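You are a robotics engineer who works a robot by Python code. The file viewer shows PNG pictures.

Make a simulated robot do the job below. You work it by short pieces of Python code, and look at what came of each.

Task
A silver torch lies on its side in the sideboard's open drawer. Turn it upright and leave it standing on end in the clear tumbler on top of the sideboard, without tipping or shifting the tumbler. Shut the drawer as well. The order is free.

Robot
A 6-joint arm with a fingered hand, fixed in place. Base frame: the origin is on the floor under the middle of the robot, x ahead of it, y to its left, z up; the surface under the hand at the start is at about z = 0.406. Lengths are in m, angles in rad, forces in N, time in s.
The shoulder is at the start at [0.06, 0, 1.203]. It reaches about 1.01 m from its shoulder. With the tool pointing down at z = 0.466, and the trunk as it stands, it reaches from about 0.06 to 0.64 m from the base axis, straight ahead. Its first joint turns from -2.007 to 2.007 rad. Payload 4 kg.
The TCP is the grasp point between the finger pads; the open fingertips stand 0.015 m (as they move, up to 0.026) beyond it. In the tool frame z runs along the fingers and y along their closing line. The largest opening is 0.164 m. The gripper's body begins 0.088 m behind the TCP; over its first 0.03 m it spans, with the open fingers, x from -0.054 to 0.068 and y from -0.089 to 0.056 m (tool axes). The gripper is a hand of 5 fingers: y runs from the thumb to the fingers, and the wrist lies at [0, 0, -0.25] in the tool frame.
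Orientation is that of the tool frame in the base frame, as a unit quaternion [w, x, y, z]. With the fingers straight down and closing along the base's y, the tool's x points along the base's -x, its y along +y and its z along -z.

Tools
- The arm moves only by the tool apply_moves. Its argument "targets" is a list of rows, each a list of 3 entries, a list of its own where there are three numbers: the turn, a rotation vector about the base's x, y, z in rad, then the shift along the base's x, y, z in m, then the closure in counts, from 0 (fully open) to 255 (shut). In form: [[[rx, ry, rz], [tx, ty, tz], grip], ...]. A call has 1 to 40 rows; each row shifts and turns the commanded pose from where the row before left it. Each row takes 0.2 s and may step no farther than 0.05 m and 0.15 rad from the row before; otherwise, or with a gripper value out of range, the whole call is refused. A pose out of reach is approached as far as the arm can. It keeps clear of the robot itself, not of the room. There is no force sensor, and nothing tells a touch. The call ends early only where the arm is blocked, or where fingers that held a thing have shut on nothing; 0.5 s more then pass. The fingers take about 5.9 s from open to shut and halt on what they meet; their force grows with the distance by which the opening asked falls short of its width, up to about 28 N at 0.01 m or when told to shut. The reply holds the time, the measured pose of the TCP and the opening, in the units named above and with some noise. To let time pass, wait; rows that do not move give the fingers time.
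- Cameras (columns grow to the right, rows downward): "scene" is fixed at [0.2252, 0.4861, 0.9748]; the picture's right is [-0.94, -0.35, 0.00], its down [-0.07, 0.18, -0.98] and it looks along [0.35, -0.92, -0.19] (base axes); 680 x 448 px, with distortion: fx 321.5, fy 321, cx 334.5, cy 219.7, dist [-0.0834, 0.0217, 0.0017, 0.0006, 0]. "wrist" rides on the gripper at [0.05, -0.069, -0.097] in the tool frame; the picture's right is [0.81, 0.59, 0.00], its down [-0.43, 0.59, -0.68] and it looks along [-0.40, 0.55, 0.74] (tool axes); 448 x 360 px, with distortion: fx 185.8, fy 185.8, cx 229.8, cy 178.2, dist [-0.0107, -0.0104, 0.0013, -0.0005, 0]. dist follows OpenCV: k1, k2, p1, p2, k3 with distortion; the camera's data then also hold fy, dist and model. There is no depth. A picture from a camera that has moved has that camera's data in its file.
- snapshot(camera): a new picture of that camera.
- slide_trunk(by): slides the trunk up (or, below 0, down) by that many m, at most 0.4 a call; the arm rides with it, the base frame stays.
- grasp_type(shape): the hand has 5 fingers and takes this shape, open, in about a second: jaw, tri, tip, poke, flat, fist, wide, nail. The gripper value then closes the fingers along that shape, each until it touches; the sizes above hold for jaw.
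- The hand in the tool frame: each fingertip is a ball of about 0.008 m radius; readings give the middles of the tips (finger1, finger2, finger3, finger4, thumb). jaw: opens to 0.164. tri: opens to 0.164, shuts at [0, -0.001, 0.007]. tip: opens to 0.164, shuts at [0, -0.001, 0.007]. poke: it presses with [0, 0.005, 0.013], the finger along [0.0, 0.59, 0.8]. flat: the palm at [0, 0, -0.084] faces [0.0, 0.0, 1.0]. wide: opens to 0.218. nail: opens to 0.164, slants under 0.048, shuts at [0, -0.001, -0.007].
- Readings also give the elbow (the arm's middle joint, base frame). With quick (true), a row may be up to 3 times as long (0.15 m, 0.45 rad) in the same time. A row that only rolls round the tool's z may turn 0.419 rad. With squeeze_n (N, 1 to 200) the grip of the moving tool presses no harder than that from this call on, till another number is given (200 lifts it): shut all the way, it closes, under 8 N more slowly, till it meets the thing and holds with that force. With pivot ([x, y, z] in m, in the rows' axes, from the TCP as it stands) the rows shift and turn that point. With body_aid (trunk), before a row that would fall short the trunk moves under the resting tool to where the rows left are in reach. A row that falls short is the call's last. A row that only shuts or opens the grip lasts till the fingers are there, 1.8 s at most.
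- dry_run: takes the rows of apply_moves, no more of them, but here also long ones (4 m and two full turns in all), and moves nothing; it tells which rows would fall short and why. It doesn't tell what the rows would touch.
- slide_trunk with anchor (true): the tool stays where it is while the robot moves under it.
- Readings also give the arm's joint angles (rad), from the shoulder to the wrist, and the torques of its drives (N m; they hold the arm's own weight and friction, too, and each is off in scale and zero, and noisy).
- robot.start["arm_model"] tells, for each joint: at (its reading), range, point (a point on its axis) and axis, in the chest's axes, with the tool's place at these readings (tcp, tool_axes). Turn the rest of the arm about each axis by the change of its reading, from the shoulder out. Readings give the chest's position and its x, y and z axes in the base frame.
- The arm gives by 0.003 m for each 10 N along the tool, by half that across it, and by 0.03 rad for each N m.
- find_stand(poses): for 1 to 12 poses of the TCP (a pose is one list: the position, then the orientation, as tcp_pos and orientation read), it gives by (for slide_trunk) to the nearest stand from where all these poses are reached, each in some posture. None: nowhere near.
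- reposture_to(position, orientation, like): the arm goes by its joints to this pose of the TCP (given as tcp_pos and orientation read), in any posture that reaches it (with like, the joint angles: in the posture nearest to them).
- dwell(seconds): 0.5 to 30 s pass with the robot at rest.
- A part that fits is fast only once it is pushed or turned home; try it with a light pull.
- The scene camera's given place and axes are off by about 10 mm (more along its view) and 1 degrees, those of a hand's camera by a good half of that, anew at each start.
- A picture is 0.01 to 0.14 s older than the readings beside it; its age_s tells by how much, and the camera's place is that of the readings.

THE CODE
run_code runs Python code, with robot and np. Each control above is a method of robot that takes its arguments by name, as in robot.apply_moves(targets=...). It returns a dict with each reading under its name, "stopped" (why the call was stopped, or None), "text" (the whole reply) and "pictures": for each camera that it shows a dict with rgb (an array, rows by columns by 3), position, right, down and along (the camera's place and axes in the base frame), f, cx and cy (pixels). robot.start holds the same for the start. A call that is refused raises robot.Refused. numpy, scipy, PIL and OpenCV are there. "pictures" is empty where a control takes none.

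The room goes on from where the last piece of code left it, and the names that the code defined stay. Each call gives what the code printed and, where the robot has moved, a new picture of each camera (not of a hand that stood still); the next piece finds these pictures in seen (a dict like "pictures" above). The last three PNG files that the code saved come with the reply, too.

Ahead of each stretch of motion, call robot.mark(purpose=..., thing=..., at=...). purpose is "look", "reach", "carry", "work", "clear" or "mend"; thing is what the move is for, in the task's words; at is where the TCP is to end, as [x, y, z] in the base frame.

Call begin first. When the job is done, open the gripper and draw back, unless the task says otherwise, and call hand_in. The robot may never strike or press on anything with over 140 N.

Request:
begin()

```text
The code runs in /workdir/runs/start0.
t: 0.0
tcp_pos: [0.1482, -0.4971, 1.1263]
orientation: [0.0, 0.0, 1.0, 0.0]
opening: 0.164
shape: jaw
fingertips: [[0.0845, -0.0286, 0.0066], [0.0536, 0.0738, 0.0072], [-0.0525, 0.0724, 0.0066], [-0.085, -0.0291, 0.0063], [-0.0006, -0.0904, 0.0073]]
joint angles: [1.395, 0.264, 0.0, 1.799, 0.0, 1.079, -2.965]
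joint torques: [0.77, -16.31, 0.04, -9.16, -0.04, -0.07, -0.05]
elbow: [0.0845, -0.1284, 1.5359]
trunk travel left (down, up): [-0.731, 0.259]
chest position: [0.0003, -0.0012, 1.2031]
chest axes: [[1.0, 0.0, 0.0001], [0.0, 1.0, 0.0008], [-0.0001, -0.0008, 1.0]]
at 0 s; pictures: scene, wrist
```

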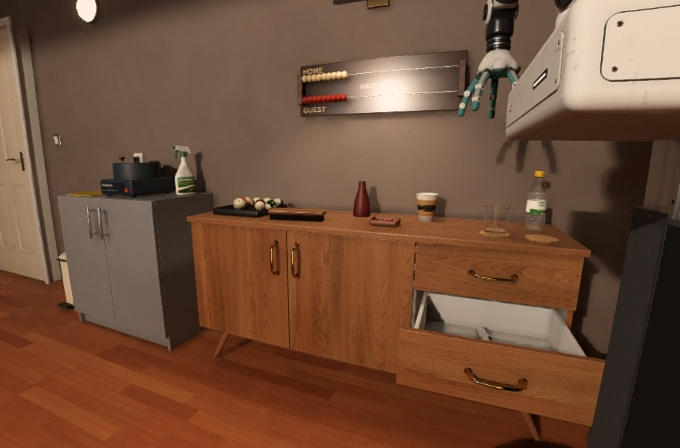

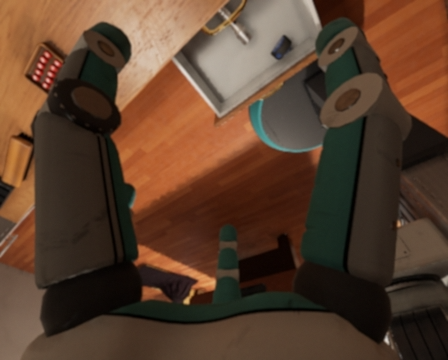

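```python
import numpy as np, cv2
from PIL import Image
s=robot.start
for k,v in s.items():
    if k!='pictures': print(k, v)
for k,p in s['pictures'].items():
    print(k,{a:b for a,b in p.items() if a!='rgb'})
def crop(p,box,sc,name):
    im=Image.fromarray(p['rgb']).crop(box)
    im=im.resize((im.width*sc,im.height*sc),Image.BICUBIC); im.save(name)
crop(s['pictures']['scene'],(380,150,630,440),4,'a.png')
crop(s['pictures']['wrist'],(130,0,350,160),5,'b.png')
```

```text
stopped None
text t: 0.0
tcp_pos: [0.1482, -0.4971, 1.1263]
orientation: [0.0, 0.0, 1.0, 0.0]
opening: 0.164
shape: jaw
fingertips: [[0.0845, -0.0286, 0.0066], [0.0536, 0.0738, 0.0072], [-0.0525, 0.0724, 0.0066], [-0.085, -0.0291, 0.0063], [-0.0006, -0.0904, 0.0073]]
joint angles: [1.395, 0.264, 0.0, 1.799, 0.0, 1.079, -2.965]
joint torques: [0.77, -16.31, 0.04, -9.16, -0.04, -0.07, -0.05]
elbow: [0.0845, -0.1284, 1.5359]
trunk travel left (down, up): [-0.731, 0.259]
chest position: [0.0003, -0.0012, 1.2031]
chest axes: [[1.0, 0.0, 0.0001], [0.0, 1.0, 0.0008], [-0.0001, -0.0008, 1.0]]
t 0.0
tcp_pos [0.1482, -0.4971, 1.1263]
orientation [0.0, 0.0, 1.0, 0.0]
opening 0.164
shape jaw
fingertips [[0.0845, -0.0286, 0.0066], [0.0536, 0.0738, 0.0072], [-0.0525, 0.0724, 0.0066], [-0.085, -0.0291, 0.0063], [-0.0006, -0.0904, 0.0073]]
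joint angles [1.395, 0.264, 0.0, 1.799, 0.0, 1.079, -2.965]
joint torques [0.77, -16.31, 0.04, -9.16, -0.04, -0.07, -0.05]
elbow [0.0845, -0.1284, 1.5359]
trunk travel left (down, up) [-0.731, 0.259]
chest position [0.0003, -0.0012, 1.2031]
chest axes [[1.0, 0.0, 0.0001], [0.0, 1.0, 0.0008], [-0.0001, -0.0008, 1.0]]
arm_model {'at': [1.39452, 0.26354, 0.0, 1.79961, 0.0, 1.07826, -2.96531], 'range': [[-1.95477, 1.95477], [-0.31416, 2.70526], [0.0, 0.0], [0.03491, 2.56563], [-2.86234, 2.86234], [-1.41372, 1.41372], [-3.00197, 3.00197]], 'point': [[0.0601, 0.0009, -0.0997], [0.0601, 0.001, 0.0003], [0.0649, -0.0261, 0.1025], [0.0828, -0.1263, 0.3309], [0.106, -0.2566, 0.3041], [0.1485, -0.4952, 0.1744], [0.1485, -0.4953, 0.1044]], 'axis': [[-0.0001, -0.0008, -1.0], [0.9845, 0.1753, -0.0002], [0.0, 0.0, 0.0], [0.9845, 0.1753, -0.0002], [0.1545, -0.8679, -0.4721], [0.9845, 0.1754, -0.0003], [-0.0001, -0.0008, -1.0]], 'slides': [False, False, False, False, False, False, False], 'tcp': [0.1485, -0.4954, -0.0756], 'tool_axes': [[-1.0, 0.0, 0.0001], [0.0, 1.0, -0.0008], [-0.0001, -0.0008, -1.0]]}
scene {'position': array([0.2252, 0.4861, 0.9748]), 'right': array([-0.9358, -0.3525,  0.    ]), 'down': array([-0.0678,  0.1801, -0.9813]), 'along': array([ 0.3459, -0.9183, -0.1924]), 'f': 321.5, 'cx': 334.5, 'cy': 219.7, 'fy': 321.0, 'dist': array([-0.0834,  0.0217,  0.0017,  0.0006,  0.    ]), 'model': 'radial', 'age_s': 0.123}
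wrist {'position': array([ 0.0988, -0.5664,  1.222 ]), 'right': array([-8.088e-01,  5.881e-01,  1.000e-04]), 'down': array([0.4327, 0.595 , 0.6773]), 'along': array([ 0.3982,  0.5479, -0.7357]), 'f': 185.8, 'cx': 229.8, 'cy': 178.2, 'fy': 185.8, 'dist': array([-0.0107, -0.0104,  0.0013, -0.0005,  0.    ]), 'model': 'radial', 'age_s': 0.021}
at 0 s; pictures: a.png, b.png
```

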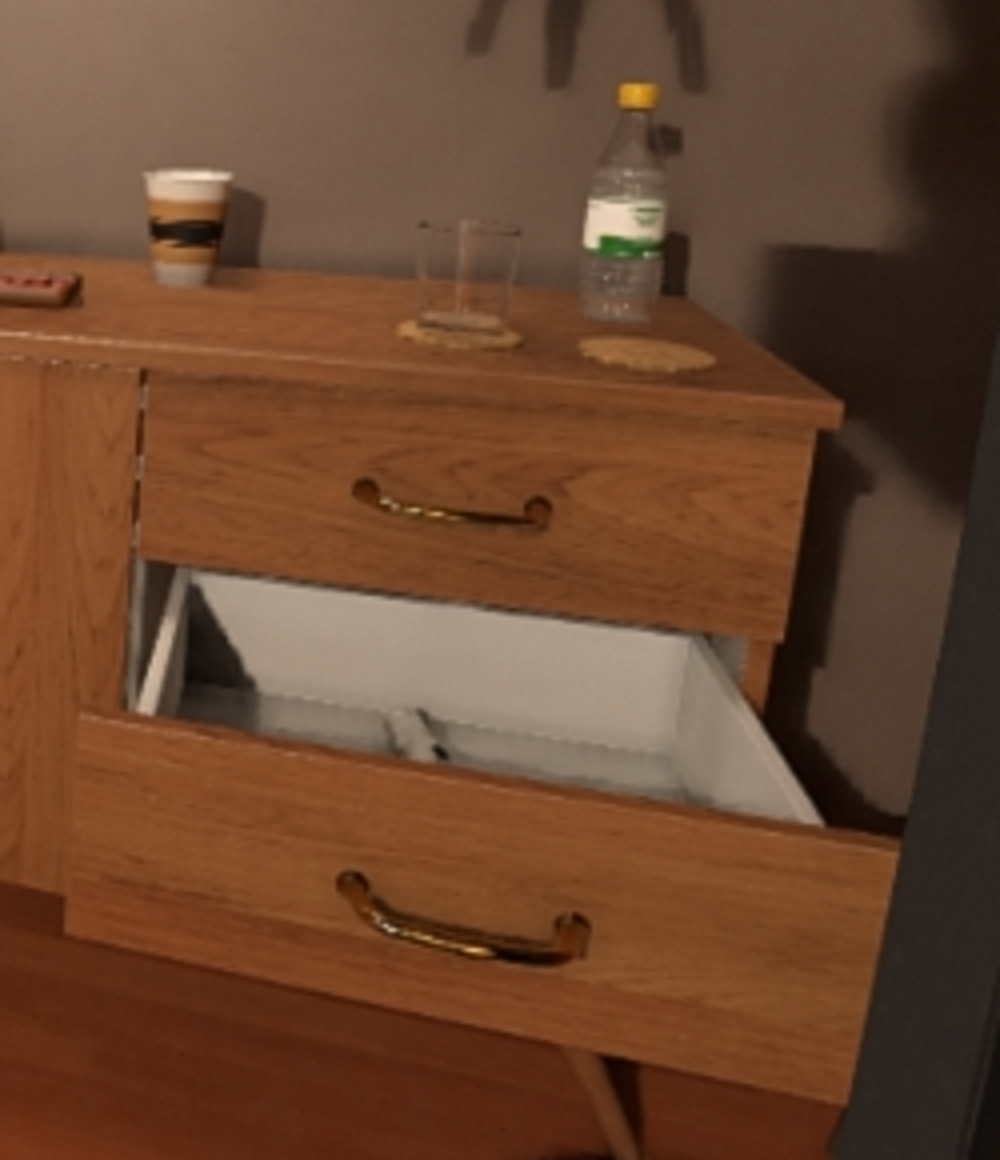

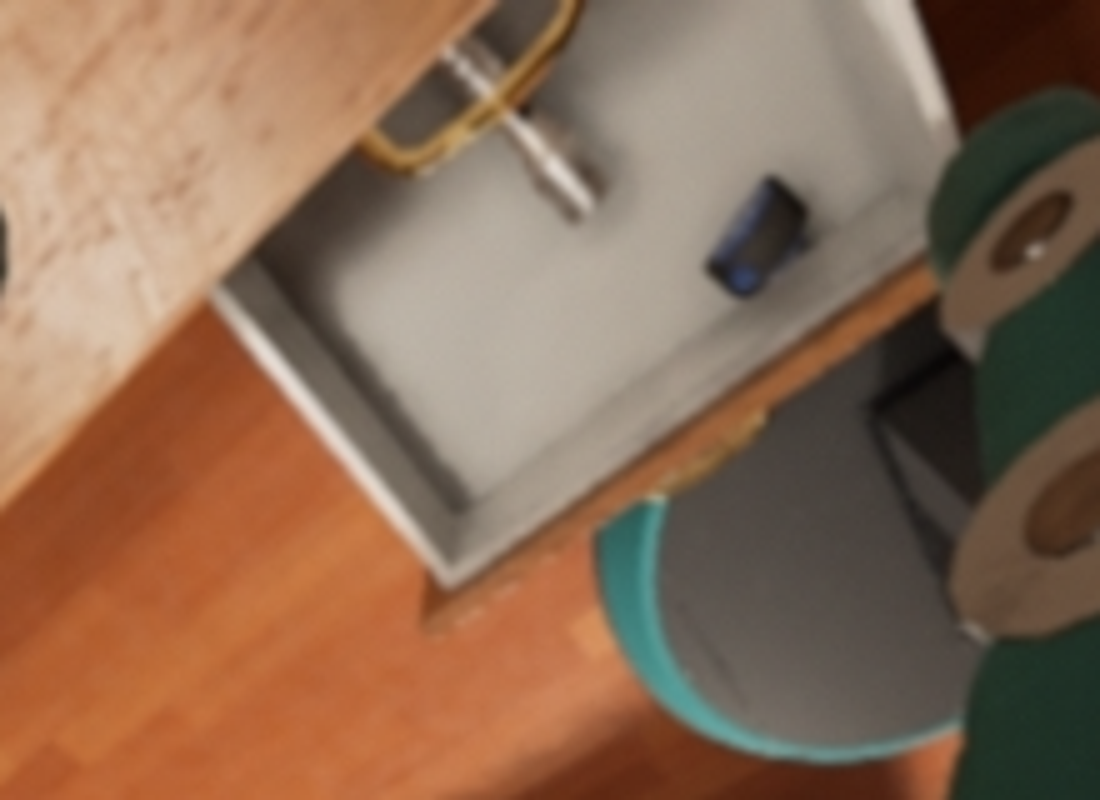

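```python
from scipy.spatial.transform import Rotation as Rot
np.set_printoptions(precision=4,suppress=True)
def K(p): return np.array([[p['f'],0,p['cx']],[0,p['fy'],p['cy']],[0,0,1.]])
def Rc(p): return np.stack([p['right'],p['down'],p['along']],1)
def ray(p,uv):
    x=cv2.undistortPointsIter(np.array([[uv]],float),K(p),np.array(p['dist']),None,None,(3,100,1e-9))[0,0]
    d=Rc(p)@np.array([x[0],x[1],1]); return np.array(p['position']),d/np.linalg.norm(d)
def hit(p,uv,val,ax=2):
    o,d=ray(p,uv); return o+d*(val-o[ax])/d[ax]
def proj(p,P):
    P=np.atleast_2d(P); X=(P-p['position'])@Rc(p)
    return cv2.projectPoints(X,np.zeros(3),np.zeros(3),K(p),np.array(p['dist']))[0][:,0]
def tri(*obs):
    A=np.zeros((3,3));b=np.zeros(3);rs=[ray(*o) for o in obs]
    for o,d in rs:
        M=np.eye(3)-np.outer(d,d);A+=M;b+=M@o
    P=np.linalg.solve(A,b)
    return P,[round(float(np.linalg.norm(np.cross(P-o,d))),4) for o,d in rs]
def avg(cam,n=8):
    ps=[robot.snapshot(camera=cam)['pictures'][cam] for i in range(n)]
    p=dict(ps[0]); p['rgb']=np.mean([q['rgb'].astype(float) for q in ps],0).round().astype(np.uint8)
    for k in ['position','right','down','along']: p[k]=np.mean([q[k] for q in ps],0)
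    return p
from PIL import ImageDraw
def crop(p,box,sc,name,pts=None,grid=10,gain=1.0):
    a=np.clip(p['rgb']*gain,0,255).astype(np.uint8)
    im=Image.fromarray(a).crop(box)
    im=im.resize((im.width*sc,im.height*sc),Image.BICUBIC); d=ImageDraw.Draw(im)
    if grid:
        for x in range(-(-box[0]//grid)*grid,box[2],grid):
            X=(x-box[0]+.5)*sc; d.line([X,0,X,8],fill='yellow'); d.text((X+2,8),str(x),fill='yellow')
        for y in range(-(-box[1]//grid)*grid,box[3],grid):
            Y=(y-box[1]+.5)*sc; d.line([0,Y,8,Y],fill='yellow'); d.text((10,Y-5),str(y),fill='yellow')
    if pts is not None:
        for u,v in pts:
            X=(u-box[0]+.5)*sc;Y=(v-box[1]+.5)*sc; d.ellipse([X-1.5,Y-1.5,X+1.5,Y+1.5],fill='cyan')
    im.save(name)
S0=avg('scene',12);W0=avg('wrist',12)
crop(S0,(470,160,600,270),8,'a.png')
crop(S0,(390,260,610,430),5,'b.png')
crop(W0,(160,0,330,135),6,'c.png')
```

```text
at 0 s; pictures: a.png, b.png, c.png
```

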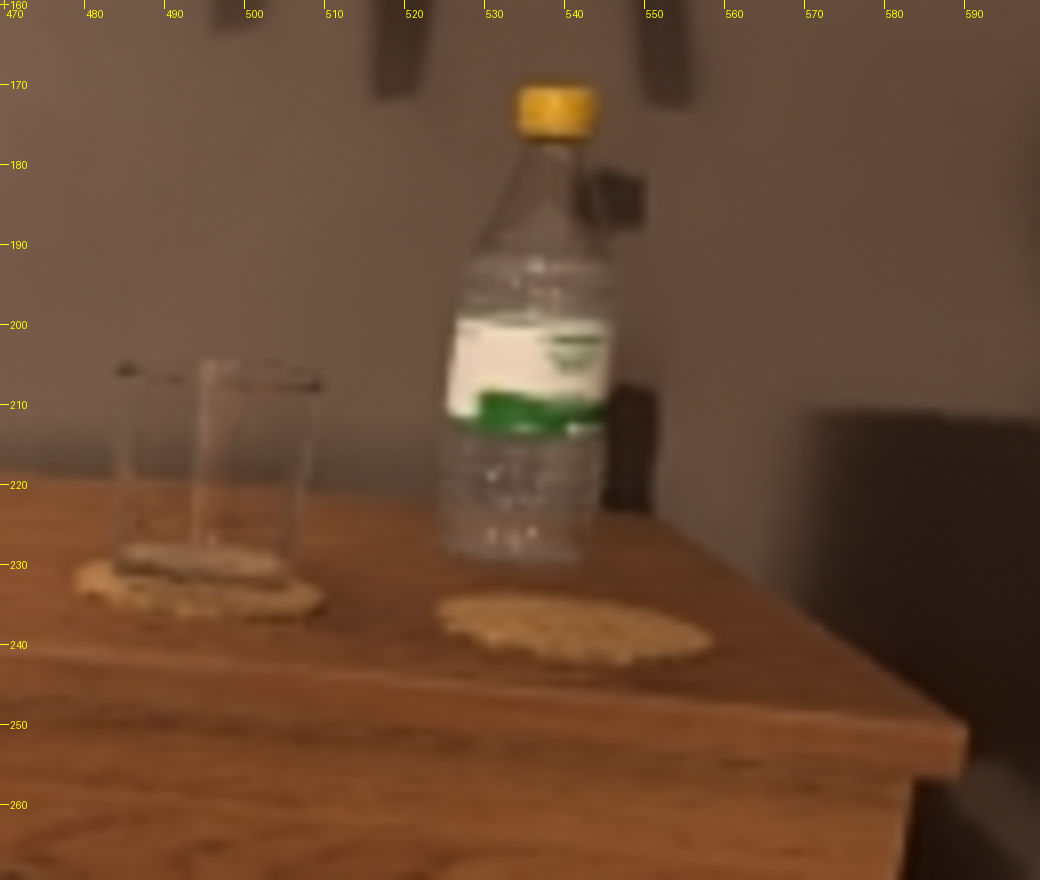

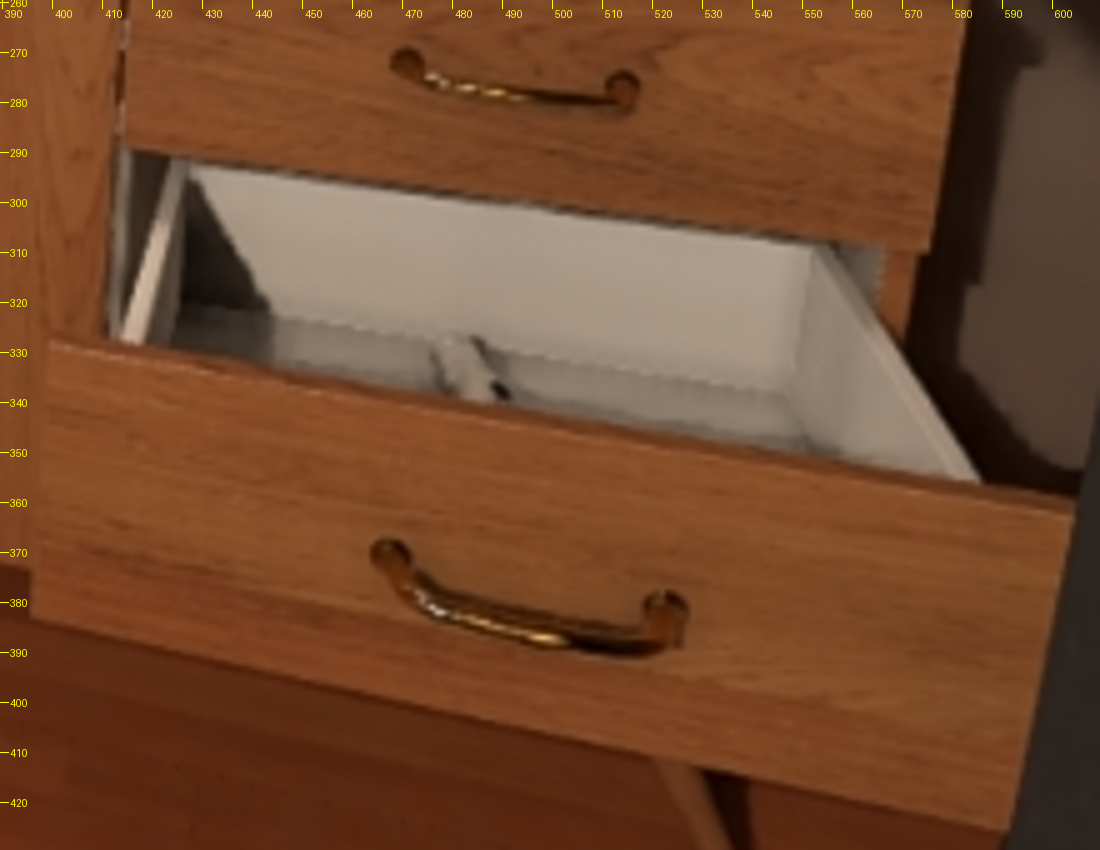

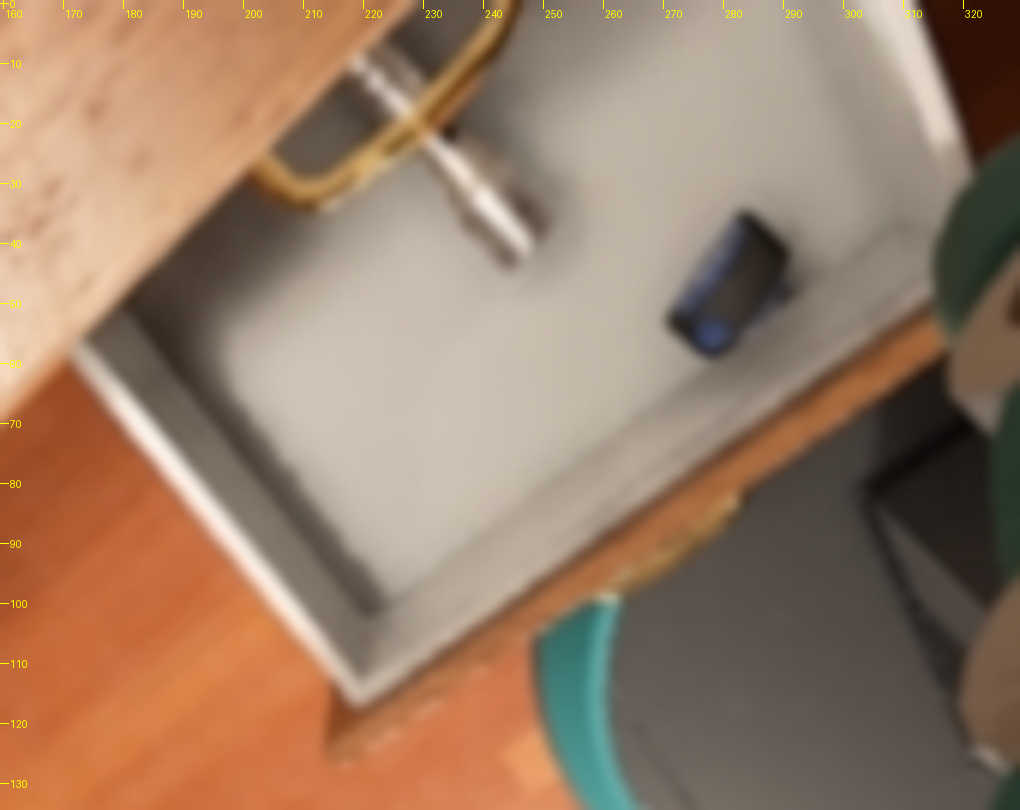

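```python
print('drawer front corner',tri((S0,(399.5,328)),(W0,(215,128))))
print('handle bend',tri((S0,(476,276)),(W0,(210,32))))
print('torch btn',tri((S0,(490,337.5)),(W0,(234,21))))
for uv in [(219,8),(248,41),(238,28),(282,47),(223,101),(310,37)]:
    print(uv,hit(W0,uv,0.42), hit(W0,uv,0.406))
for uv in [(425,320),(548,338),(481,329)]:
    print(uv,hit(S0,uv,0.406))
crop(S0,(340,190,460,260),8,'a.png')
crop(W0,(0,0,160,230),5,'c.png')
```

```text
drawer front corner (array([ 0.3483, -0.3101,  0.5271]), [0.0111, 0.0111])
handle bend (array([ 0.153 , -0.5603,  0.6088]), [0.013, 0.013])
torch btn (array([ 0.0922, -0.5346,  0.4164]), [0.0109, 0.0109])
(219, 8) [ 0.1228 -0.5919  0.42  ] [ 0.1232 -0.5923  0.406 ]
(248, 41) [ 0.0951 -0.4622  0.42  ] [ 0.095  -0.4604  0.406 ]
(238, 28) [ 0.1028 -0.513   0.42  ] [ 0.1029 -0.5121  0.406 ]
(282, 47) [ 0.0057 -0.3761  0.42  ] [ 0.004  -0.3728  0.406 ]
(223, 101) [ 0.2936 -0.3473  0.42  ] [ 0.297  -0.3434  0.406 ]
(310, 37) [-0.0874 -0.3464  0.42  ] [-0.0907 -0.3426  0.406 ]
(425, 320) [ 0.2905 -0.6021  0.406 ]
(548, 338) [-0.103  -0.6075  0.406 ]
(481, 329) [ 0.1033 -0.6001  0.406 ]
at 0 s; pictures: a.png, c.png
```

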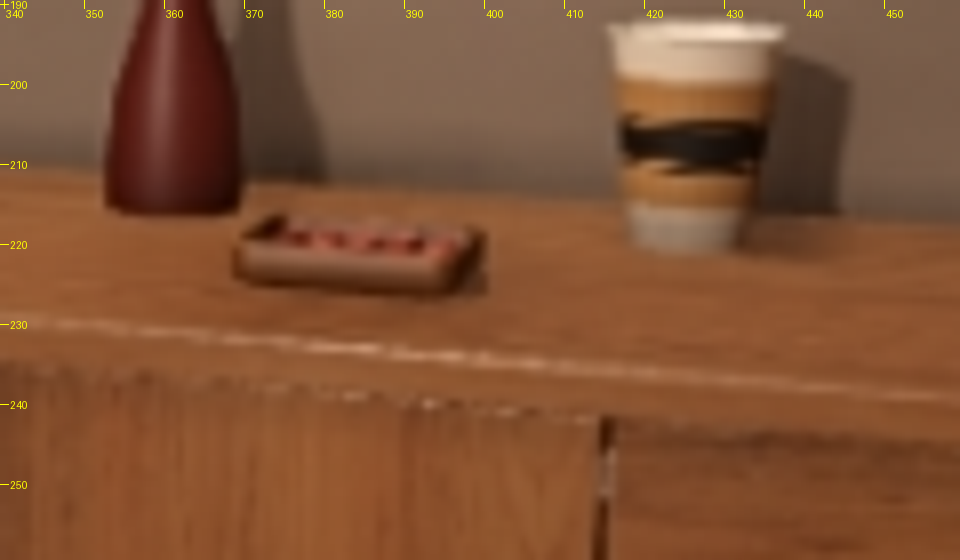

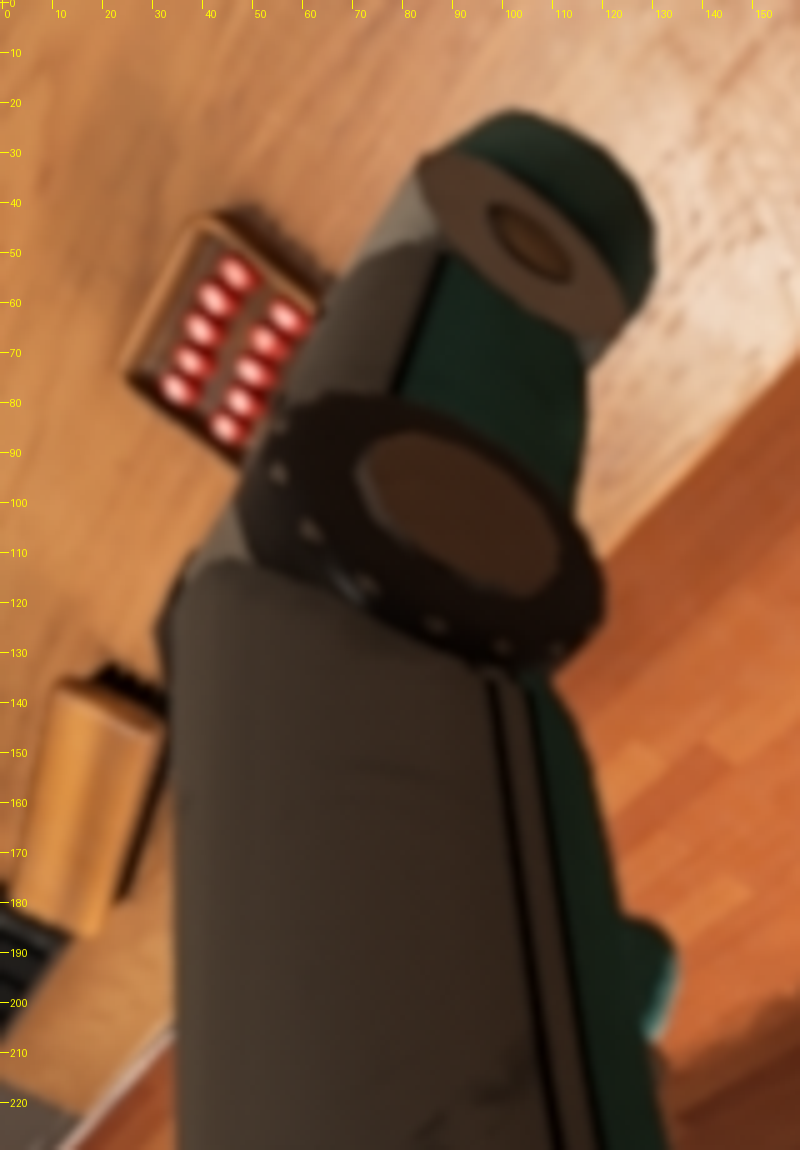

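```python
print('box back right',tri((S0,(399.5,218.5)),(W0,(41,43))))
print('box back left',tri((S0,(374.5,216.5)),(W0,(24,73))))
for z in [0.72,0.73,0.74,0.75,0.76]:
    print(z,'edge W',hit(W0,(228,0),z),hit(W0,(160,70),z),hit(W0,(122,110),z),'edge S',hit(S0,(590,250),z),hit(S0,(400,234.5),z),hit(S0,(187,217),z))
    print('   tumbler',hit(S0,(494.5,232),z+0.004),'coaster2',hit(S0,(541,238),z+.004),'bottle',hit(S0,(533.5,228.5),z),'cup',hit(S0,(425.5,219.5),z), 'back',hit(S0,(551,224),z))
for y in [-0.55,-0.57,-0.59]:
    print(y,[hit(S0,uv,y,1) for uv in [(471,272),(514,277.5),(415,289),(575,310),(583,257)]])
for y in [-0.31,-0.33]:
    print(y,[hit(S0,uv,y,1) for uv in [(467.5,370.5),(522.5,382),(399.5,328),(395.5,383),(604,362)]])
print([hit(W0,uv,0.53) for uv in [(215,128),(219,117),(172,58),(316,58),(316,51),(312,0)]])
print('legs',hit(S0,(215,357),0),hit(S0,(537,440),0))
tcp=np.array(s['tcp_pos']);R0=Rot.from_quat([0,1,0,0]).as_matrix()
pts=proj(S0,tcp+np.array(s['fingertips'])@R0.T);print(pts)
crop(S0,(440,0,560,130),8,'a.png',pts)
```

```text
box back right (array([ 0.4347, -0.7677,  0.7444]), [0.0143, 0.0143])
box back left (array([ 0.5338, -0.7692,  0.7452]), [0.0122, 0.0122])
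0.72 edge W [ 0.0919 -0.5815  0.72  ] [ 0.298  -0.5774  0.72  ] [ 0.4603 -0.5747  0.72  ] edge S [-0.164  -0.5694  0.72  ] [ 0.3876 -0.5665  0.72  ] [ 1.3127 -0.5618  0.72  ]
   tumbler [ 0.082  -0.7011  0.724 ] coaster2 [-0.0549 -0.6618  0.724 ] bottle [-0.0681 -0.8355  0.72  ] cup [ 0.3308 -0.8684  0.72  ] back [-0.1566 -0.9566  0.72  ]
0.73 edge W [ 0.092  -0.5812  0.73  ] [ 0.294  -0.5772  0.73  ] [ 0.4531 -0.5746  0.73  ] edge S [-0.1487 -0.528   0.73  ] [ 0.3812 -0.5252  0.73  ] [ 1.27   -0.5207  0.73  ]
   tumbler [ 0.0877 -0.6538  0.734 ] coaster2 [-0.0437 -0.616   0.734 ] bottle [-0.0566 -0.7836  0.73  ] cup [ 0.3267 -0.8153  0.73  ] back [-0.1416 -0.9     0.73  ]
0.74 edge W [ 0.0922 -0.5809  0.74  ] [ 0.2901 -0.577   0.74  ] [ 0.4459 -0.5744  0.74  ] edge S [-0.1334 -0.4865  0.74  ] [ 0.3749 -0.4839  0.74  ] [ 1.2273 -0.4796  0.74  ]
   tumbler [ 0.0934 -0.6064  0.744 ] coaster2 [-0.0325 -0.5703  0.744 ] bottle [-0.0451 -0.7317  0.74  ] cup [ 0.3225 -0.7621  0.74  ] back [-0.1266 -0.8434  0.74  ]
0.75 edge W [ 0.0923 -0.5806  0.75  ] [ 0.2861 -0.5767  0.75  ] [ 0.4387 -0.5742  0.75  ] edge S [-0.1181 -0.4451  0.75  ] [ 0.3685 -0.4426  0.75  ] [ 1.1847 -0.4385  0.75  ]
   tumbler [ 0.0991 -0.5591  0.754 ] coaster2 [-0.0214 -0.5245  0.754 ] bottle [-0.0336 -0.6799  0.75  ] cup [ 0.3184 -0.709   0.75  ] back [-0.1116 -0.7867  0.75  ]
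0.76 edge W [ 0.0924 -0.5803  0.76  ] [ 0.2821 -0.5765  0.76  ] [ 0.4315 -0.5741  0.76  ] edge S [-0.1029 -0.4037  0.76  ] [ 0.3621 -0.4013  0.76  ] [ 1.142  -0.3973  0.76  ]
   tumbler [ 0.1048 -0.5118  0.764 ] coaster2 [-0.0102 -0.4787  0.764 ] bottle [-0.0221 -0.628   0.76  ] cup [ 0.3142 -0.6558  0.76  ] back [-0.0966 -0.7301  0.76  ]
-0.55 [array([ 0.1567, -0.55  ,  0.6218]), array([ 0.0319, -0.55  ,  0.6191]), array([ 0.3269, -0.55  ,  0.5405]), array([-0.1444, -0.55  ,  0.5387]), array([-0.1422, -0.55  ,  0.7025])]
-0.57 [array([ 0.1553, -0.57  ,  0.615 ]), array([ 0.0281, -0.57  ,  0.6122]), array([ 0.3289, -0.57  ,  0.5321]), array([-0.1515, -0.57  ,  0.5303]), array([-0.1493, -0.57  ,  0.6972])]
-0.59 [array([ 0.154 , -0.59  ,  0.6082]), array([ 0.0244, -0.59  ,  0.6054]), array([ 0.3308, -0.59  ,  0.5238]), array([-0.1587, -0.59  ,  0.5219]), array([-0.1564, -0.59  ,  0.692 ])]
-0.31 [array([ 0.1561, -0.31  ,  0.4343]), array([ 0.0252, -0.31  ,  0.431 ]), array([ 0.3379, -0.31  ,  0.5232]), array([ 0.3405, -0.31  ,  0.3489]), array([-0.1351, -0.31  ,  0.5217])]
-0.33 [array([ 0.1544, -0.33  ,  0.4207]), array([ 0.0201, -0.33  ,  0.4173]), array([ 0.3408, -0.33  ,  0.5118]), array([ 0.3434, -0.33  ,  0.3332]), array([-0.1442, -0.33  ,  0.5103])]
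[array([ 0.359 , -0.3104,  0.53  ]), array([ 0.3169, -0.3376,  0.53  ]), array([ 0.3155, -0.5816,  0.53  ]), array([-0.0575, -0.312 ,  0.53  ]), array([-0.0641, -0.3308,  0.53  ]), array([-0.098 , -0.4547,  0.53  ])]
legs [ 1.2797 -0.6186  0.    ] [-0.1281 -0.6155  0.    ]
[[520.6182 105.3167]
 [514.6062  99.6   ]
 [469.2129 100.8466]
 [455.9678 106.9573]
 [485.5213 109.4621]]
at 0 s; pictures: a.png
```

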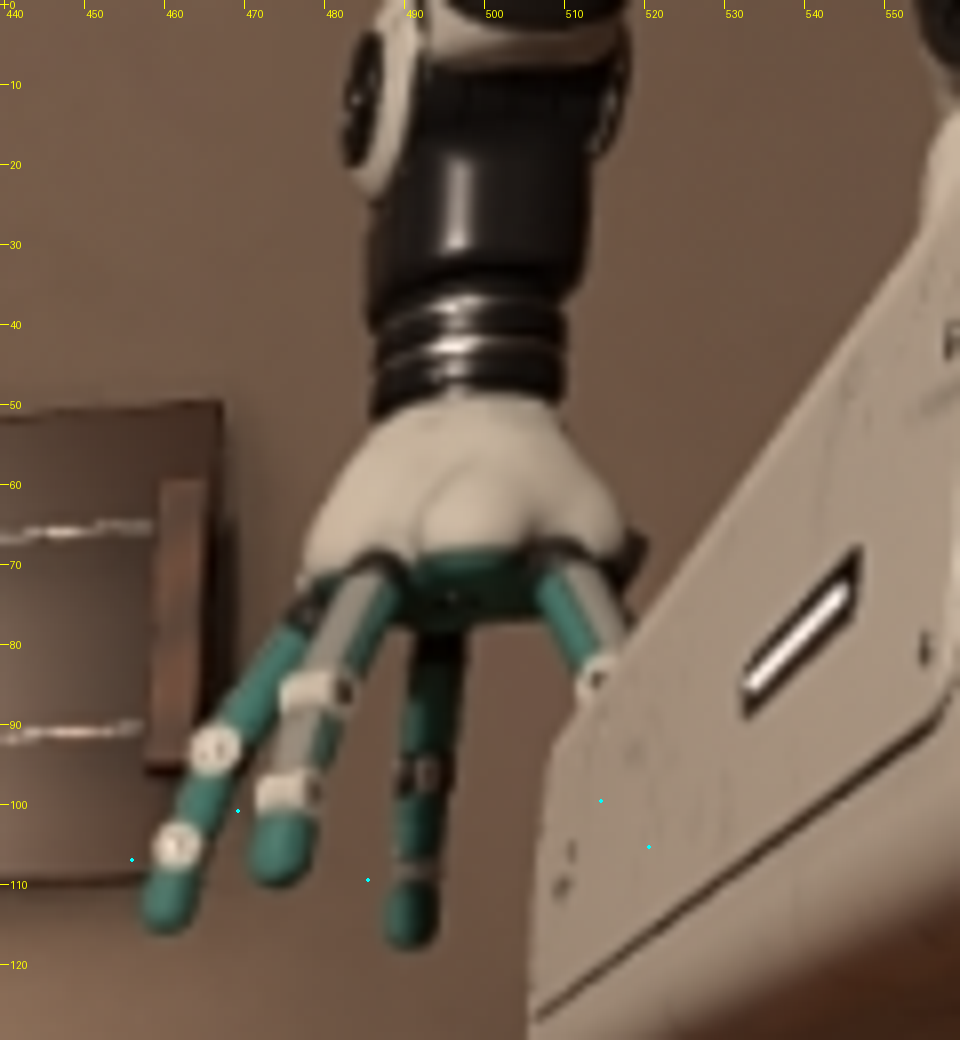

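```python
from scipy.optimize import least_squares
AM=s['arm_model']; q0=np.array(AM['at']); RNG=np.array(AM['range'])
def fk(q,chest=np.array([0.0003,-0.0012,1.2031]),full=False):
    Rm=np.eye(3);t=np.zeros(3);pts=[]
    for i in range(7):
        a=np.array(AM['axis'][i]);p=np.array(AM['point'][i])
        pts.append(Rm@p+t+chest)
        if np.linalg.norm(a)<.5: continue
        Ri=Rot.from_rotvec(a/np.linalg.norm(a)*(q[i]-q0[i])).as_matrix()
        t=Rm@(p-Ri@p)+t;Rm=Rm@Ri
    P=Rm@np.array(AM['tcp'])+t+chest;Rt=Rm@np.array(AM['tool_axes']).T
    return (P,Rt,pts) if full else (P,Rt)
IDX=[0,1,3,4,5,6]
def ik(P,Rt,qi,dz=0,bound=True):
    ch=np.array([0.0003,-0.0012,1.2031+dz])
    def f(x):
        q=np.zeros(7);q[IDX]=x;p,r=fk(q,ch)
        return np.r_[p-P,0.3*Rot.from_matrix(r@Rt.T).as_rotvec()]
    x0=np.array(qi)[IDX]
    if bound: r=least_squares(f,np.clip(x0,RNG[IDX,0]+1e-4,RNG[IDX,1]-1e-4),bounds=(RNG[IDX,0],RNG[IDX,1]))
    else: r=least_squares(f,x0)
    q=np.zeros(7);q[IDX]=r.x;return q,np.linalg.norm(r.fun)
def frame(z,y):
    z=np.array(z,float);z/=np.linalg.norm(z);y=np.array(y,float);y-=z*(y@z);y/=np.linalg.norm(y)
    return np.stack([np.cross(y,z),y,z],1)
def quat(Rm):
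    x=Rot.from_matrix(Rm).as_quat();return [float(x[3]),float(x[0]),float(x[1]),float(x[2])]
def mat(qw): return Rot.from_quat([qw[1],qw[2],qw[3],qw[0]]).as_matrix()
Rp=frame([0,0,-1],[0.2,-1,0])
for dz in [0,-0.1,-0.2,-0.3]:
    print('dz',dz,'pick',ik(np.array([0.1,-0.48,0.425]),Rp,[1.4,1.5,0,1,0,0.5,0],dz))
    for az in [-90,-60,-45,-30,-15,0,15,30,45,60,90]:
        a=np.radians(az);Rl=frame([np.sin(a),-np.cos(a),-0.08],[0,0,-1])
        sols=[]
        for qi in [[1.4,1.2,0,1.5,0,-1,2.5],[1.4,1.2,0,1.5,0,-1,-2.5],[1.4,1.2,0,1.5,2,1,0],[1.4,1.2,0,1.5,-2,1,0]]:
            q,e=ik(np.array([0.1,-0.71,0.88]),Rl,qi,dz)
            if e<1e-3 and not any(np.allclose(q,x,atol=.02) for x in sols): sols.append(q)
        print('  ',az,[x.round(2).tolist() for x in sols])
```

```text
dz 0 pick (array([ 1.4882,  1.9175,  0.    ,  0.9088,  0.0002,  0.3159, -0.115 ]), np.float64(2.5058585604323243e-11))
   -90 []
   -60 []
   -45 [[1.19, 1.36, 0.0, 1.3, 1.25, -1.32, 2.68], [1.19, 1.36, 0.0, 1.3, -1.89, 1.32, -0.46]]
   -30 [[1.25, 1.28, 0.0, 1.52, 0.9, -1.27, 2.88], [1.25, 1.28, 0.0, 1.52, -2.25, 1.27, -0.26]]
   -15 [[1.35, 1.23, 0.0, 1.67, -2.64, 1.28, -0.12]]
   0 []
   15 [[1.62, 1.23, 0.0, 1.7, 2.81, 1.29, 0.07]]
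   30 [[1.74, 1.26, 0.0, 1.59, -0.73, -1.27, -2.95], [1.74, 1.26, 0.0, 1.59, 2.41, 1.27, 0.19]]
   45 [[1.82, 1.32, 0.0, 1.41, -1.1, -1.29, -2.77], [1.82, 1.32, 0.0, 1.41, 2.04, 1.29, 0.37]]
   60 [[1.86, 1.43, 0.0, 1.13, -1.42, -1.38, -2.56], [1.86, 1.43, 0.0, 1.13, 1.72, 1.38, 0.58]]
   90 []
dz -0.1 pick (array([ 1.4883,  1.584 ,  0.    ,  1.331 ,  0.0003,  0.2272, -0.1151]), np.float64(6.239883074092183e-11))
   -90 []
   -60 []
   -45 [[1.19, 1.11, 0.0, 1.49, 1.26, -1.3, 2.62], [1.19, 1.11, 0.0, 1.49, -1.88, 1.3, -0.52]]
   -30 [[1.25, 1.02, 0.0, 1.7, 0.92, -1.22, 2.81], [1.25, 1.02, 0.0, 1.7, -2.23, 1.22, -0.33]]
   -15 [[1.35, 0.97, 0.0, 1.84, 0.52, -1.2, 2.98], [1.35, 0.97, 0.0, 1.84, -2.63, 1.2, -0.16]]
   0 []
   15 [[1.62, 0.96, 0.0, 1.88, 2.8, 1.2, 0.1]]
   30 [[1.74, 1.0, 0.0, 1.77, -0.75, -1.21, -2.89], [1.74, 1.0, 0.0, 1.77, 2.39, 1.21, 0.25]]
   45 [[1.82, 1.07, 0.0, 1.59, -1.12, -1.26, -2.71], [1.82, 1.07, 0.0, 1.59, 2.02, 1.26, 0.44]]
   60 [[1.86, 1.18, 0.0, 1.33, -1.43, -1.37, -2.51], [1.86, 1.18, 0.0, 1.33, 1.71, 1.37, 0.63]]
   90 []
dz -0.2 pick (array([ 1.4883,  1.303 ,  0.    ,  1.6073,  0.0003,  0.2318, -0.1151]), np.float64(1.854938118882584e-14))
   -90 []
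   -60 []
   -45 [[1.19, 0.89, 0.0, 1.6, 1.3, -1.27, 2.51], [1.19, 0.89, 0.0, 1.6, -1.85, 1.26, -0.63]]
   -30 [[1.25, 0.79, 0.0, 1.81, 0.96, -1.15, 2.7], [1.25, 0.79, 0.0, 1.81, -2.18, 1.15, -0.44]]
   -15 [[1.35, 0.72, 0.0, 1.95, 0.55, -1.08, 2.9], [1.35, 0.72, 0.0, 1.95, -2.59, 1.08, -0.24]]
   0 []
   15 [[1.62, 0.71, 0.0, 1.98, -0.36, -1.06, -2.99], [1.62, 0.71, 0.0, 1.98, 2.78, 1.06, 0.16]]
   30 [[1.74, 0.76, 0.0, 1.88, -0.79, -1.11, -2.79], [1.74, 0.76, 0.0, 1.88, 2.35, 1.11, 0.36]]
   45 [[1.82, 0.84, 0.0, 1.7, -1.16, -1.21, -2.59], [1.82, 0.84, 0.0, 1.7, 1.98, 1.21, 0.55]]
   60 [[1.86, 0.96, 0.0, 1.45, -1.45, -1.36, -2.41], [1.86, 0.96, 0.0, 1.45, 1.69, 1.36, 0.73]]
   90 []
dz -0.3 pick (array([ 1.4883,  1.0382,  0.    ,  1.8013,  0.0002,  0.3027, -0.1151]), np.float64(5.1341895609871835e-14))
   -90 []
   -60 []
   -45 [[1.19, 0.69, 0.0, 1.64, 1.35, -1.23, 2.35], [1.19, 0.69, 0.0, 1.64, -1.8, 1.23, -0.79]]
   -30 [[1.25, 0.58, 0.0, 1.85, 1.03, -1.05, 2.54], [1.25, 0.58, 0.0, 1.85, -2.11, 1.05, -0.6]]
   -15 [[1.35, 0.5, 0.0, 1.99, 0.62, -0.92, 2.78], [1.35, 0.5, 0.0, 1.99, -2.52, 0.92, -0.36]]
   0 []
   15 [[1.62, 0.47, 0.0, 2.02, -0.41, -0.88, -2.9], [1.62, 0.47, 0.0, 2.02, 2.73, 0.88, 0.24]]
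   30 [[1.74, 0.54, 0.0, 1.91, -0.87, -0.99, -2.63], [1.74, 0.54, 0.0, 1.91, 2.27, 0.99, 0.51]]
   45 [[1.82, 0.64, 0.0, 1.73, -1.22, -1.15, -2.43], [1.82, 0.64, 0.0, 1.73, 1.92, 1.15, 0.72]]
   60 [[1.86, 0.78, 0.0, 1.49, -1.48, -1.34, -2.26], [1.86, 0.78, 0.0, 1.49, 1.66, 1.34, 0.88]]
   90 []
at 0 s; pictures: none, as the robot has not moved
```

```python
cmdP=np.array(s['tcp_pos']);cmdR=mat(s['orientation']);cmdG=0
def rows_from(poses,P=None,Rm=None):
    P=cmdP if P is None else P;Rm=cmdR if Rm is None else Rm;rows=[]
    for p,r,g in poses:
        rows.append([Rot.from_matrix(r@Rm.T).as_rotvec().tolist(),(np.array(p)-P).tolist(),int(round(g))]);P=np.array(p);Rm=r
    return rows
def ease(n):
    w=np.minimum(np.minimum(np.arange(n)+.7,n-np.arange(n)-.3),2.0);return np.cumsum(w)/w.sum()
def line(P1,R1=None,g1=None,v=0.035,w=0.135,start=None,n=None):
    P0,R0_,g0=start if start is not None else (cmdP,cmdR,cmdG)
    R1=R0_ if R1 is None else R1;g1=g0 if g1 is None else g1;P1=np.array(P1,float)
    rv=Rot.from_matrix(R1@R0_.T).as_rotvec()
    if n is None:
        n=1
        while np.diff(np.r_[0,ease(n)]).max()*max(np.linalg.norm(P1-P0)/v,np.linalg.norm(rv)/w)>1:n+=1
    return [(P0+(P1-P0)*u,Rot.from_rotvec(rv*u).as_matrix()@R0_,g0+(g1-g0)*u) for u in ease(n)]
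LOG=[]
def go(poses,**kw):
    global cmdP,cmdR,cmdG,last
    last=robot.apply_moves(targets=rows_from(poses),**kw)
    cmdP,cmdR,cmdG=poses[-1];LOG.append(last)
    print(last['text'],'\nstopped:',last['stopped']);return last
Rz=lambda d:Rot.from_euler('z',d,degrees=True).as_matrix()
camR=mat(s['orientation']).T@Rc(W0);camP=mat(s['orientation']).T@(W0['position']-np.array(s['tcp_pos']))
print(camP,camR)
def wcam(P,Rm):
    p=dict(W0);p['position']=P+Rm@camP;M=Rm@camR;p['right'],p['down'],p['along']=M.T;return p
for P,a in [([0.135,-0.48,1.0],-80),([0.135,-0.48,1.0],-100),([0.13,-0.475,0.97],-120),([0.12,-0.46,0.87],-168),([0.11,-0.45,0.8],-168),([0.1,-0.45,0.6],-168)]:
    print(P,a,proj(wcam(np.array(P),Rz(a)@cmdR),[[0.1,-0.71,0.74],[0.1,-0.71,0.83],[0.095,-0.46,0.42],[0.123,-0.6,0.42]]).round().tolist())
p1=line([0.13,-0.475,0.97],Rz(-115)@cmdR,0)
print(len(p1),robot.dry_run(targets=rows_from(p1))['text'])
```

```text
[ 0.0494 -0.0693 -0.0957] [[ 0.8088 -0.4327 -0.3982]
 [ 0.5881  0.595   0.5479]
 [-0.0001 -0.6773  0.7357]]
[0.135, -0.48, 1.0] -80 [[118.0, 114.0], [94.0, 138.0], [230.0, 29.0], [194.0, 63.0]]
[0.135, -0.48, 1.0] -100 [[148.0, 145.0], [132.0, 171.0], [225.0, 30.0], [202.0, 76.0]]
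[0.13, -0.475, 0.97] -120 [[178.0, 174.0], [168.0, 204.0], [221.0, 37.0], [213.0, 89.0]]
[0.12, -0.46, 0.87] -168 [[271.0, 219.0], [279.0, 263.0], [221.0, 60.0], [250.0, 106.0]]
[0.11, -0.45, 0.8] -168 [[284.0, 253.0], [296.0, 312.0], [226.0, 69.0], [257.0, 118.0]]
[0.1, -0.45, 0.6] -168 [[327.0, 424.0], [262.0, 281.0], [230.0, 98.0], [274.0, 162.0]]
17 every row is in reach
fingertips at the last pose, as now bent (base frame): [[0.141, -0.386, 0.964], [0.219, -0.458, 0.964], [0.174, -0.554, 0.964], [0.069, -0.54, 0.964], [0.048, -0.437, 0.964]]
at 0 s; pictures: scene, wrist
```

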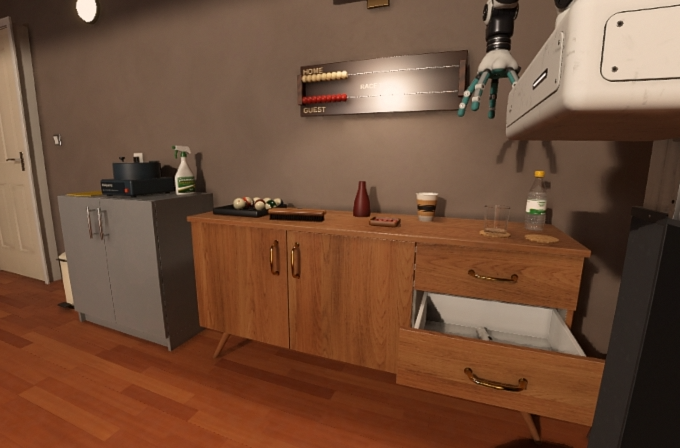

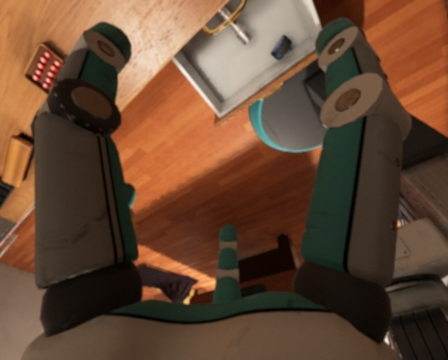

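```python
robot.mark(purpose="reach",thing="silver torch",at=[0.1,-0.48,0.425])
r1=go(line([0.128,-0.472,0.95],Rz(-118)@cmdR,0,w=0.145))
S1=avg('scene',10);W1=avg('wrist',10)
crop(W1,(120,0,330,300),4,'a.png')
def tipsW(r): return np.array(r['tcp_pos'])+np.array(r['fingertips'])@mat(r['orientation']).T
pts=proj(S1,tipsW(r1));print(pts)
crop(S1,(450,100,560,190),9,'b.png',pts)
```

```text
t: 4.3
tcp_pos: [0.1269, -0.4725, 0.9496]
orientation: [0.0, 0.857, 0.516, 0.001]
opening: 0.164
shape: jaw
fingertips: [[0.0845, -0.0286, 0.0066], [0.0536, 0.0738, 0.0072], [-0.0525, 0.0724, 0.0066], [-0.085, -0.0291, 0.0063], [-0.0006, -0.0904, 0.0073]]
joint angles: [1.426, 0.483, 0.0, 2.0, 0.0, 0.656, -0.939]
joint torques: [0.23, -17.71, -0.18, -7.22, -0.08, 0.16, -0.02]
elbow: [0.0888, -0.1961, 1.4961]
joints allow a turn about the tool's z of: [3.84, -2.094]
trunk travel left (down, up): [-0.731, 0.259]
chest position: [0.0003, -0.0014, 1.2031]
chest axes: [[1.0, 0.0, 0.0001], [0.0, 1.0, 0.001], [-0.0001, -0.001, 1.0]] 
stopped: None
[[490.8404 171.2758]
 [458.4272 169.657 ]
 [476.1006 168.867 ]
 [515.5824 170.0193]
 [528.8601 172.0282]]
at 4 s; pictures: scene, wrist, a.png, b.png
```

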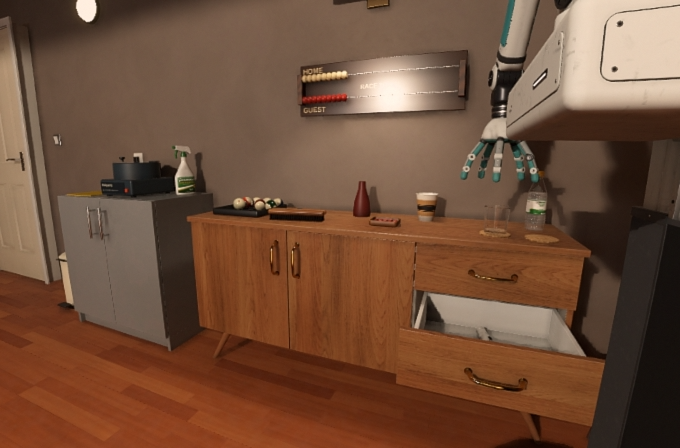

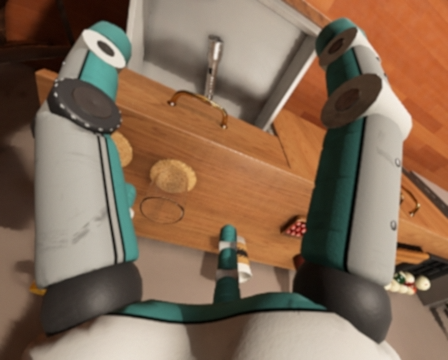

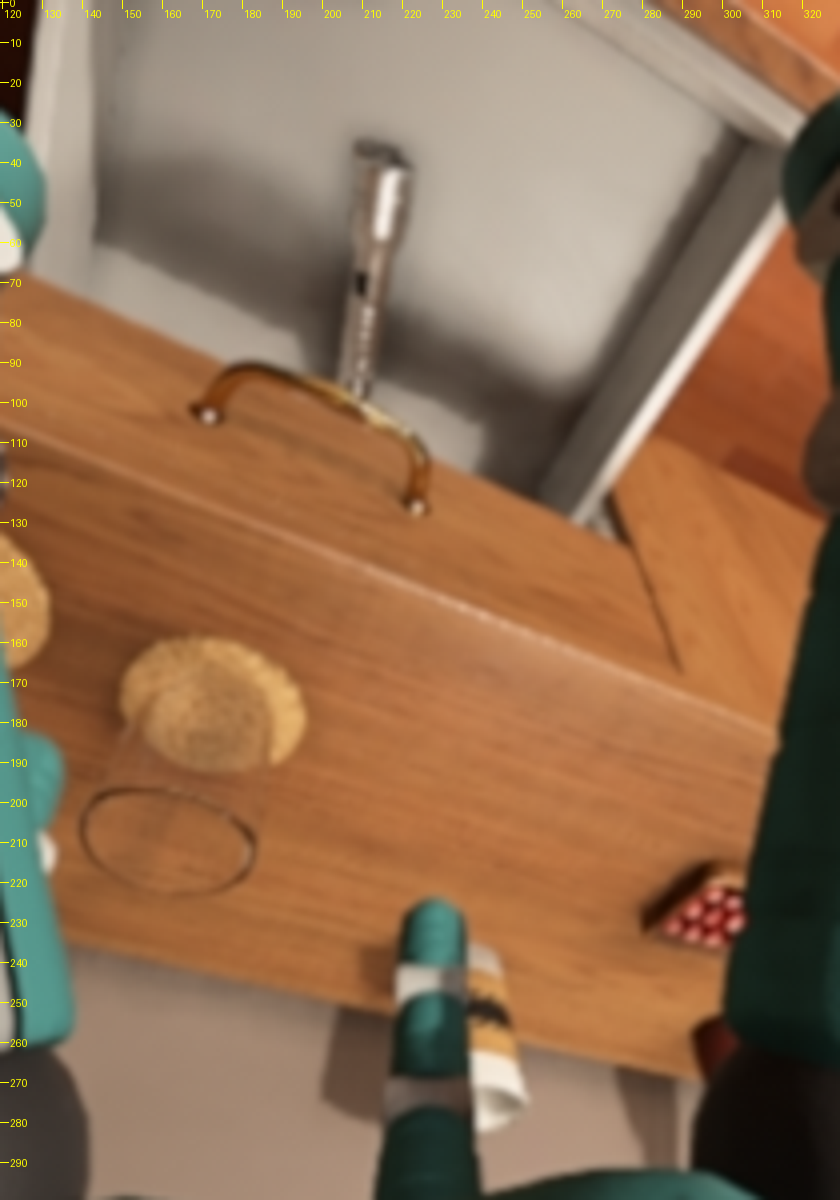

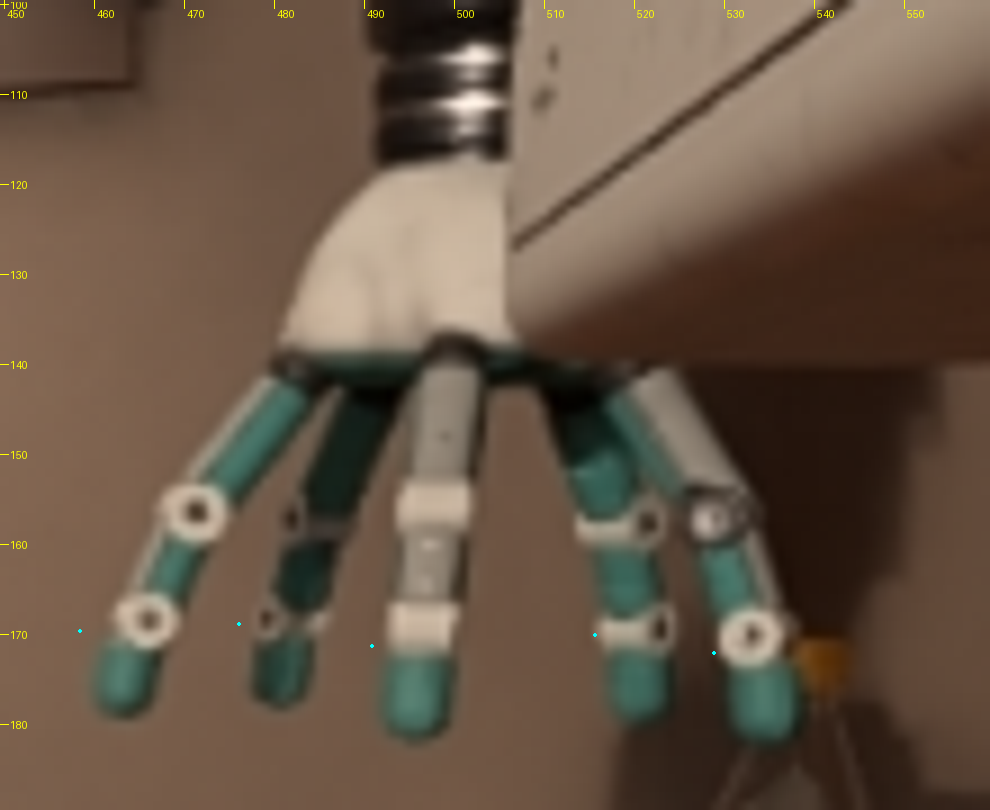

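```python
R_start=mat(s['orientation'])
r2=go(line([0.116,-0.458,0.86],Rz(-162)@R_start,0,w=0.145))
S2=avg('scene',10);W2=avg('wrist',10)
crop(W2,(130,20,320,200),6,'a.png')
crop(W2,(190,170,320,300),8,'c.png')
pts=proj(S2,tipsW(r2));print(pts)
crop(S2,(450,140,560,230),9,'b.png',pts)
```

```text
t: 6.2
tcp_pos: [0.1148, -0.4594, 0.863]
orientation: [-0.002, 0.988, 0.156, 0.0]
opening: 0.164
shape: jaw
fingertips: [[0.0845, -0.0286, 0.0066], [0.0536, 0.0738, 0.0072], [-0.0525, 0.0724, 0.0066], [-0.085, -0.0291, 0.0063], [-0.0006, -0.0904, 0.0073]]
joint angles: [1.449, 0.66, 0.0, 2.023, -0.002, 0.461, -0.19]
joint torques: [1.0, -19.06, -0.12, -5.59, -0.08, -0.09, -0.07]
elbow: [0.0923, -0.2436, 1.4595]
joints allow a turn about the tool's z of: [3.142, -2.793]
trunk travel left (down, up): [-0.731, 0.259]
chest position: [0.0002, -0.0016, 1.2031]
chest axes: [[1.0, 0.0, 0.0001], [0.0, 1.0, 0.0012], [-0.0001, -0.0012, 1.0]] 
stopped: None
[[468.7347 203.7457]
 [466.6164 199.1774]
 [502.609  199.5027]
 [532.3995 204.5018]
 [512.3059 208.0343]]
at 6 s; pictures: scene, wrist, a.png, c.png, b.png
```

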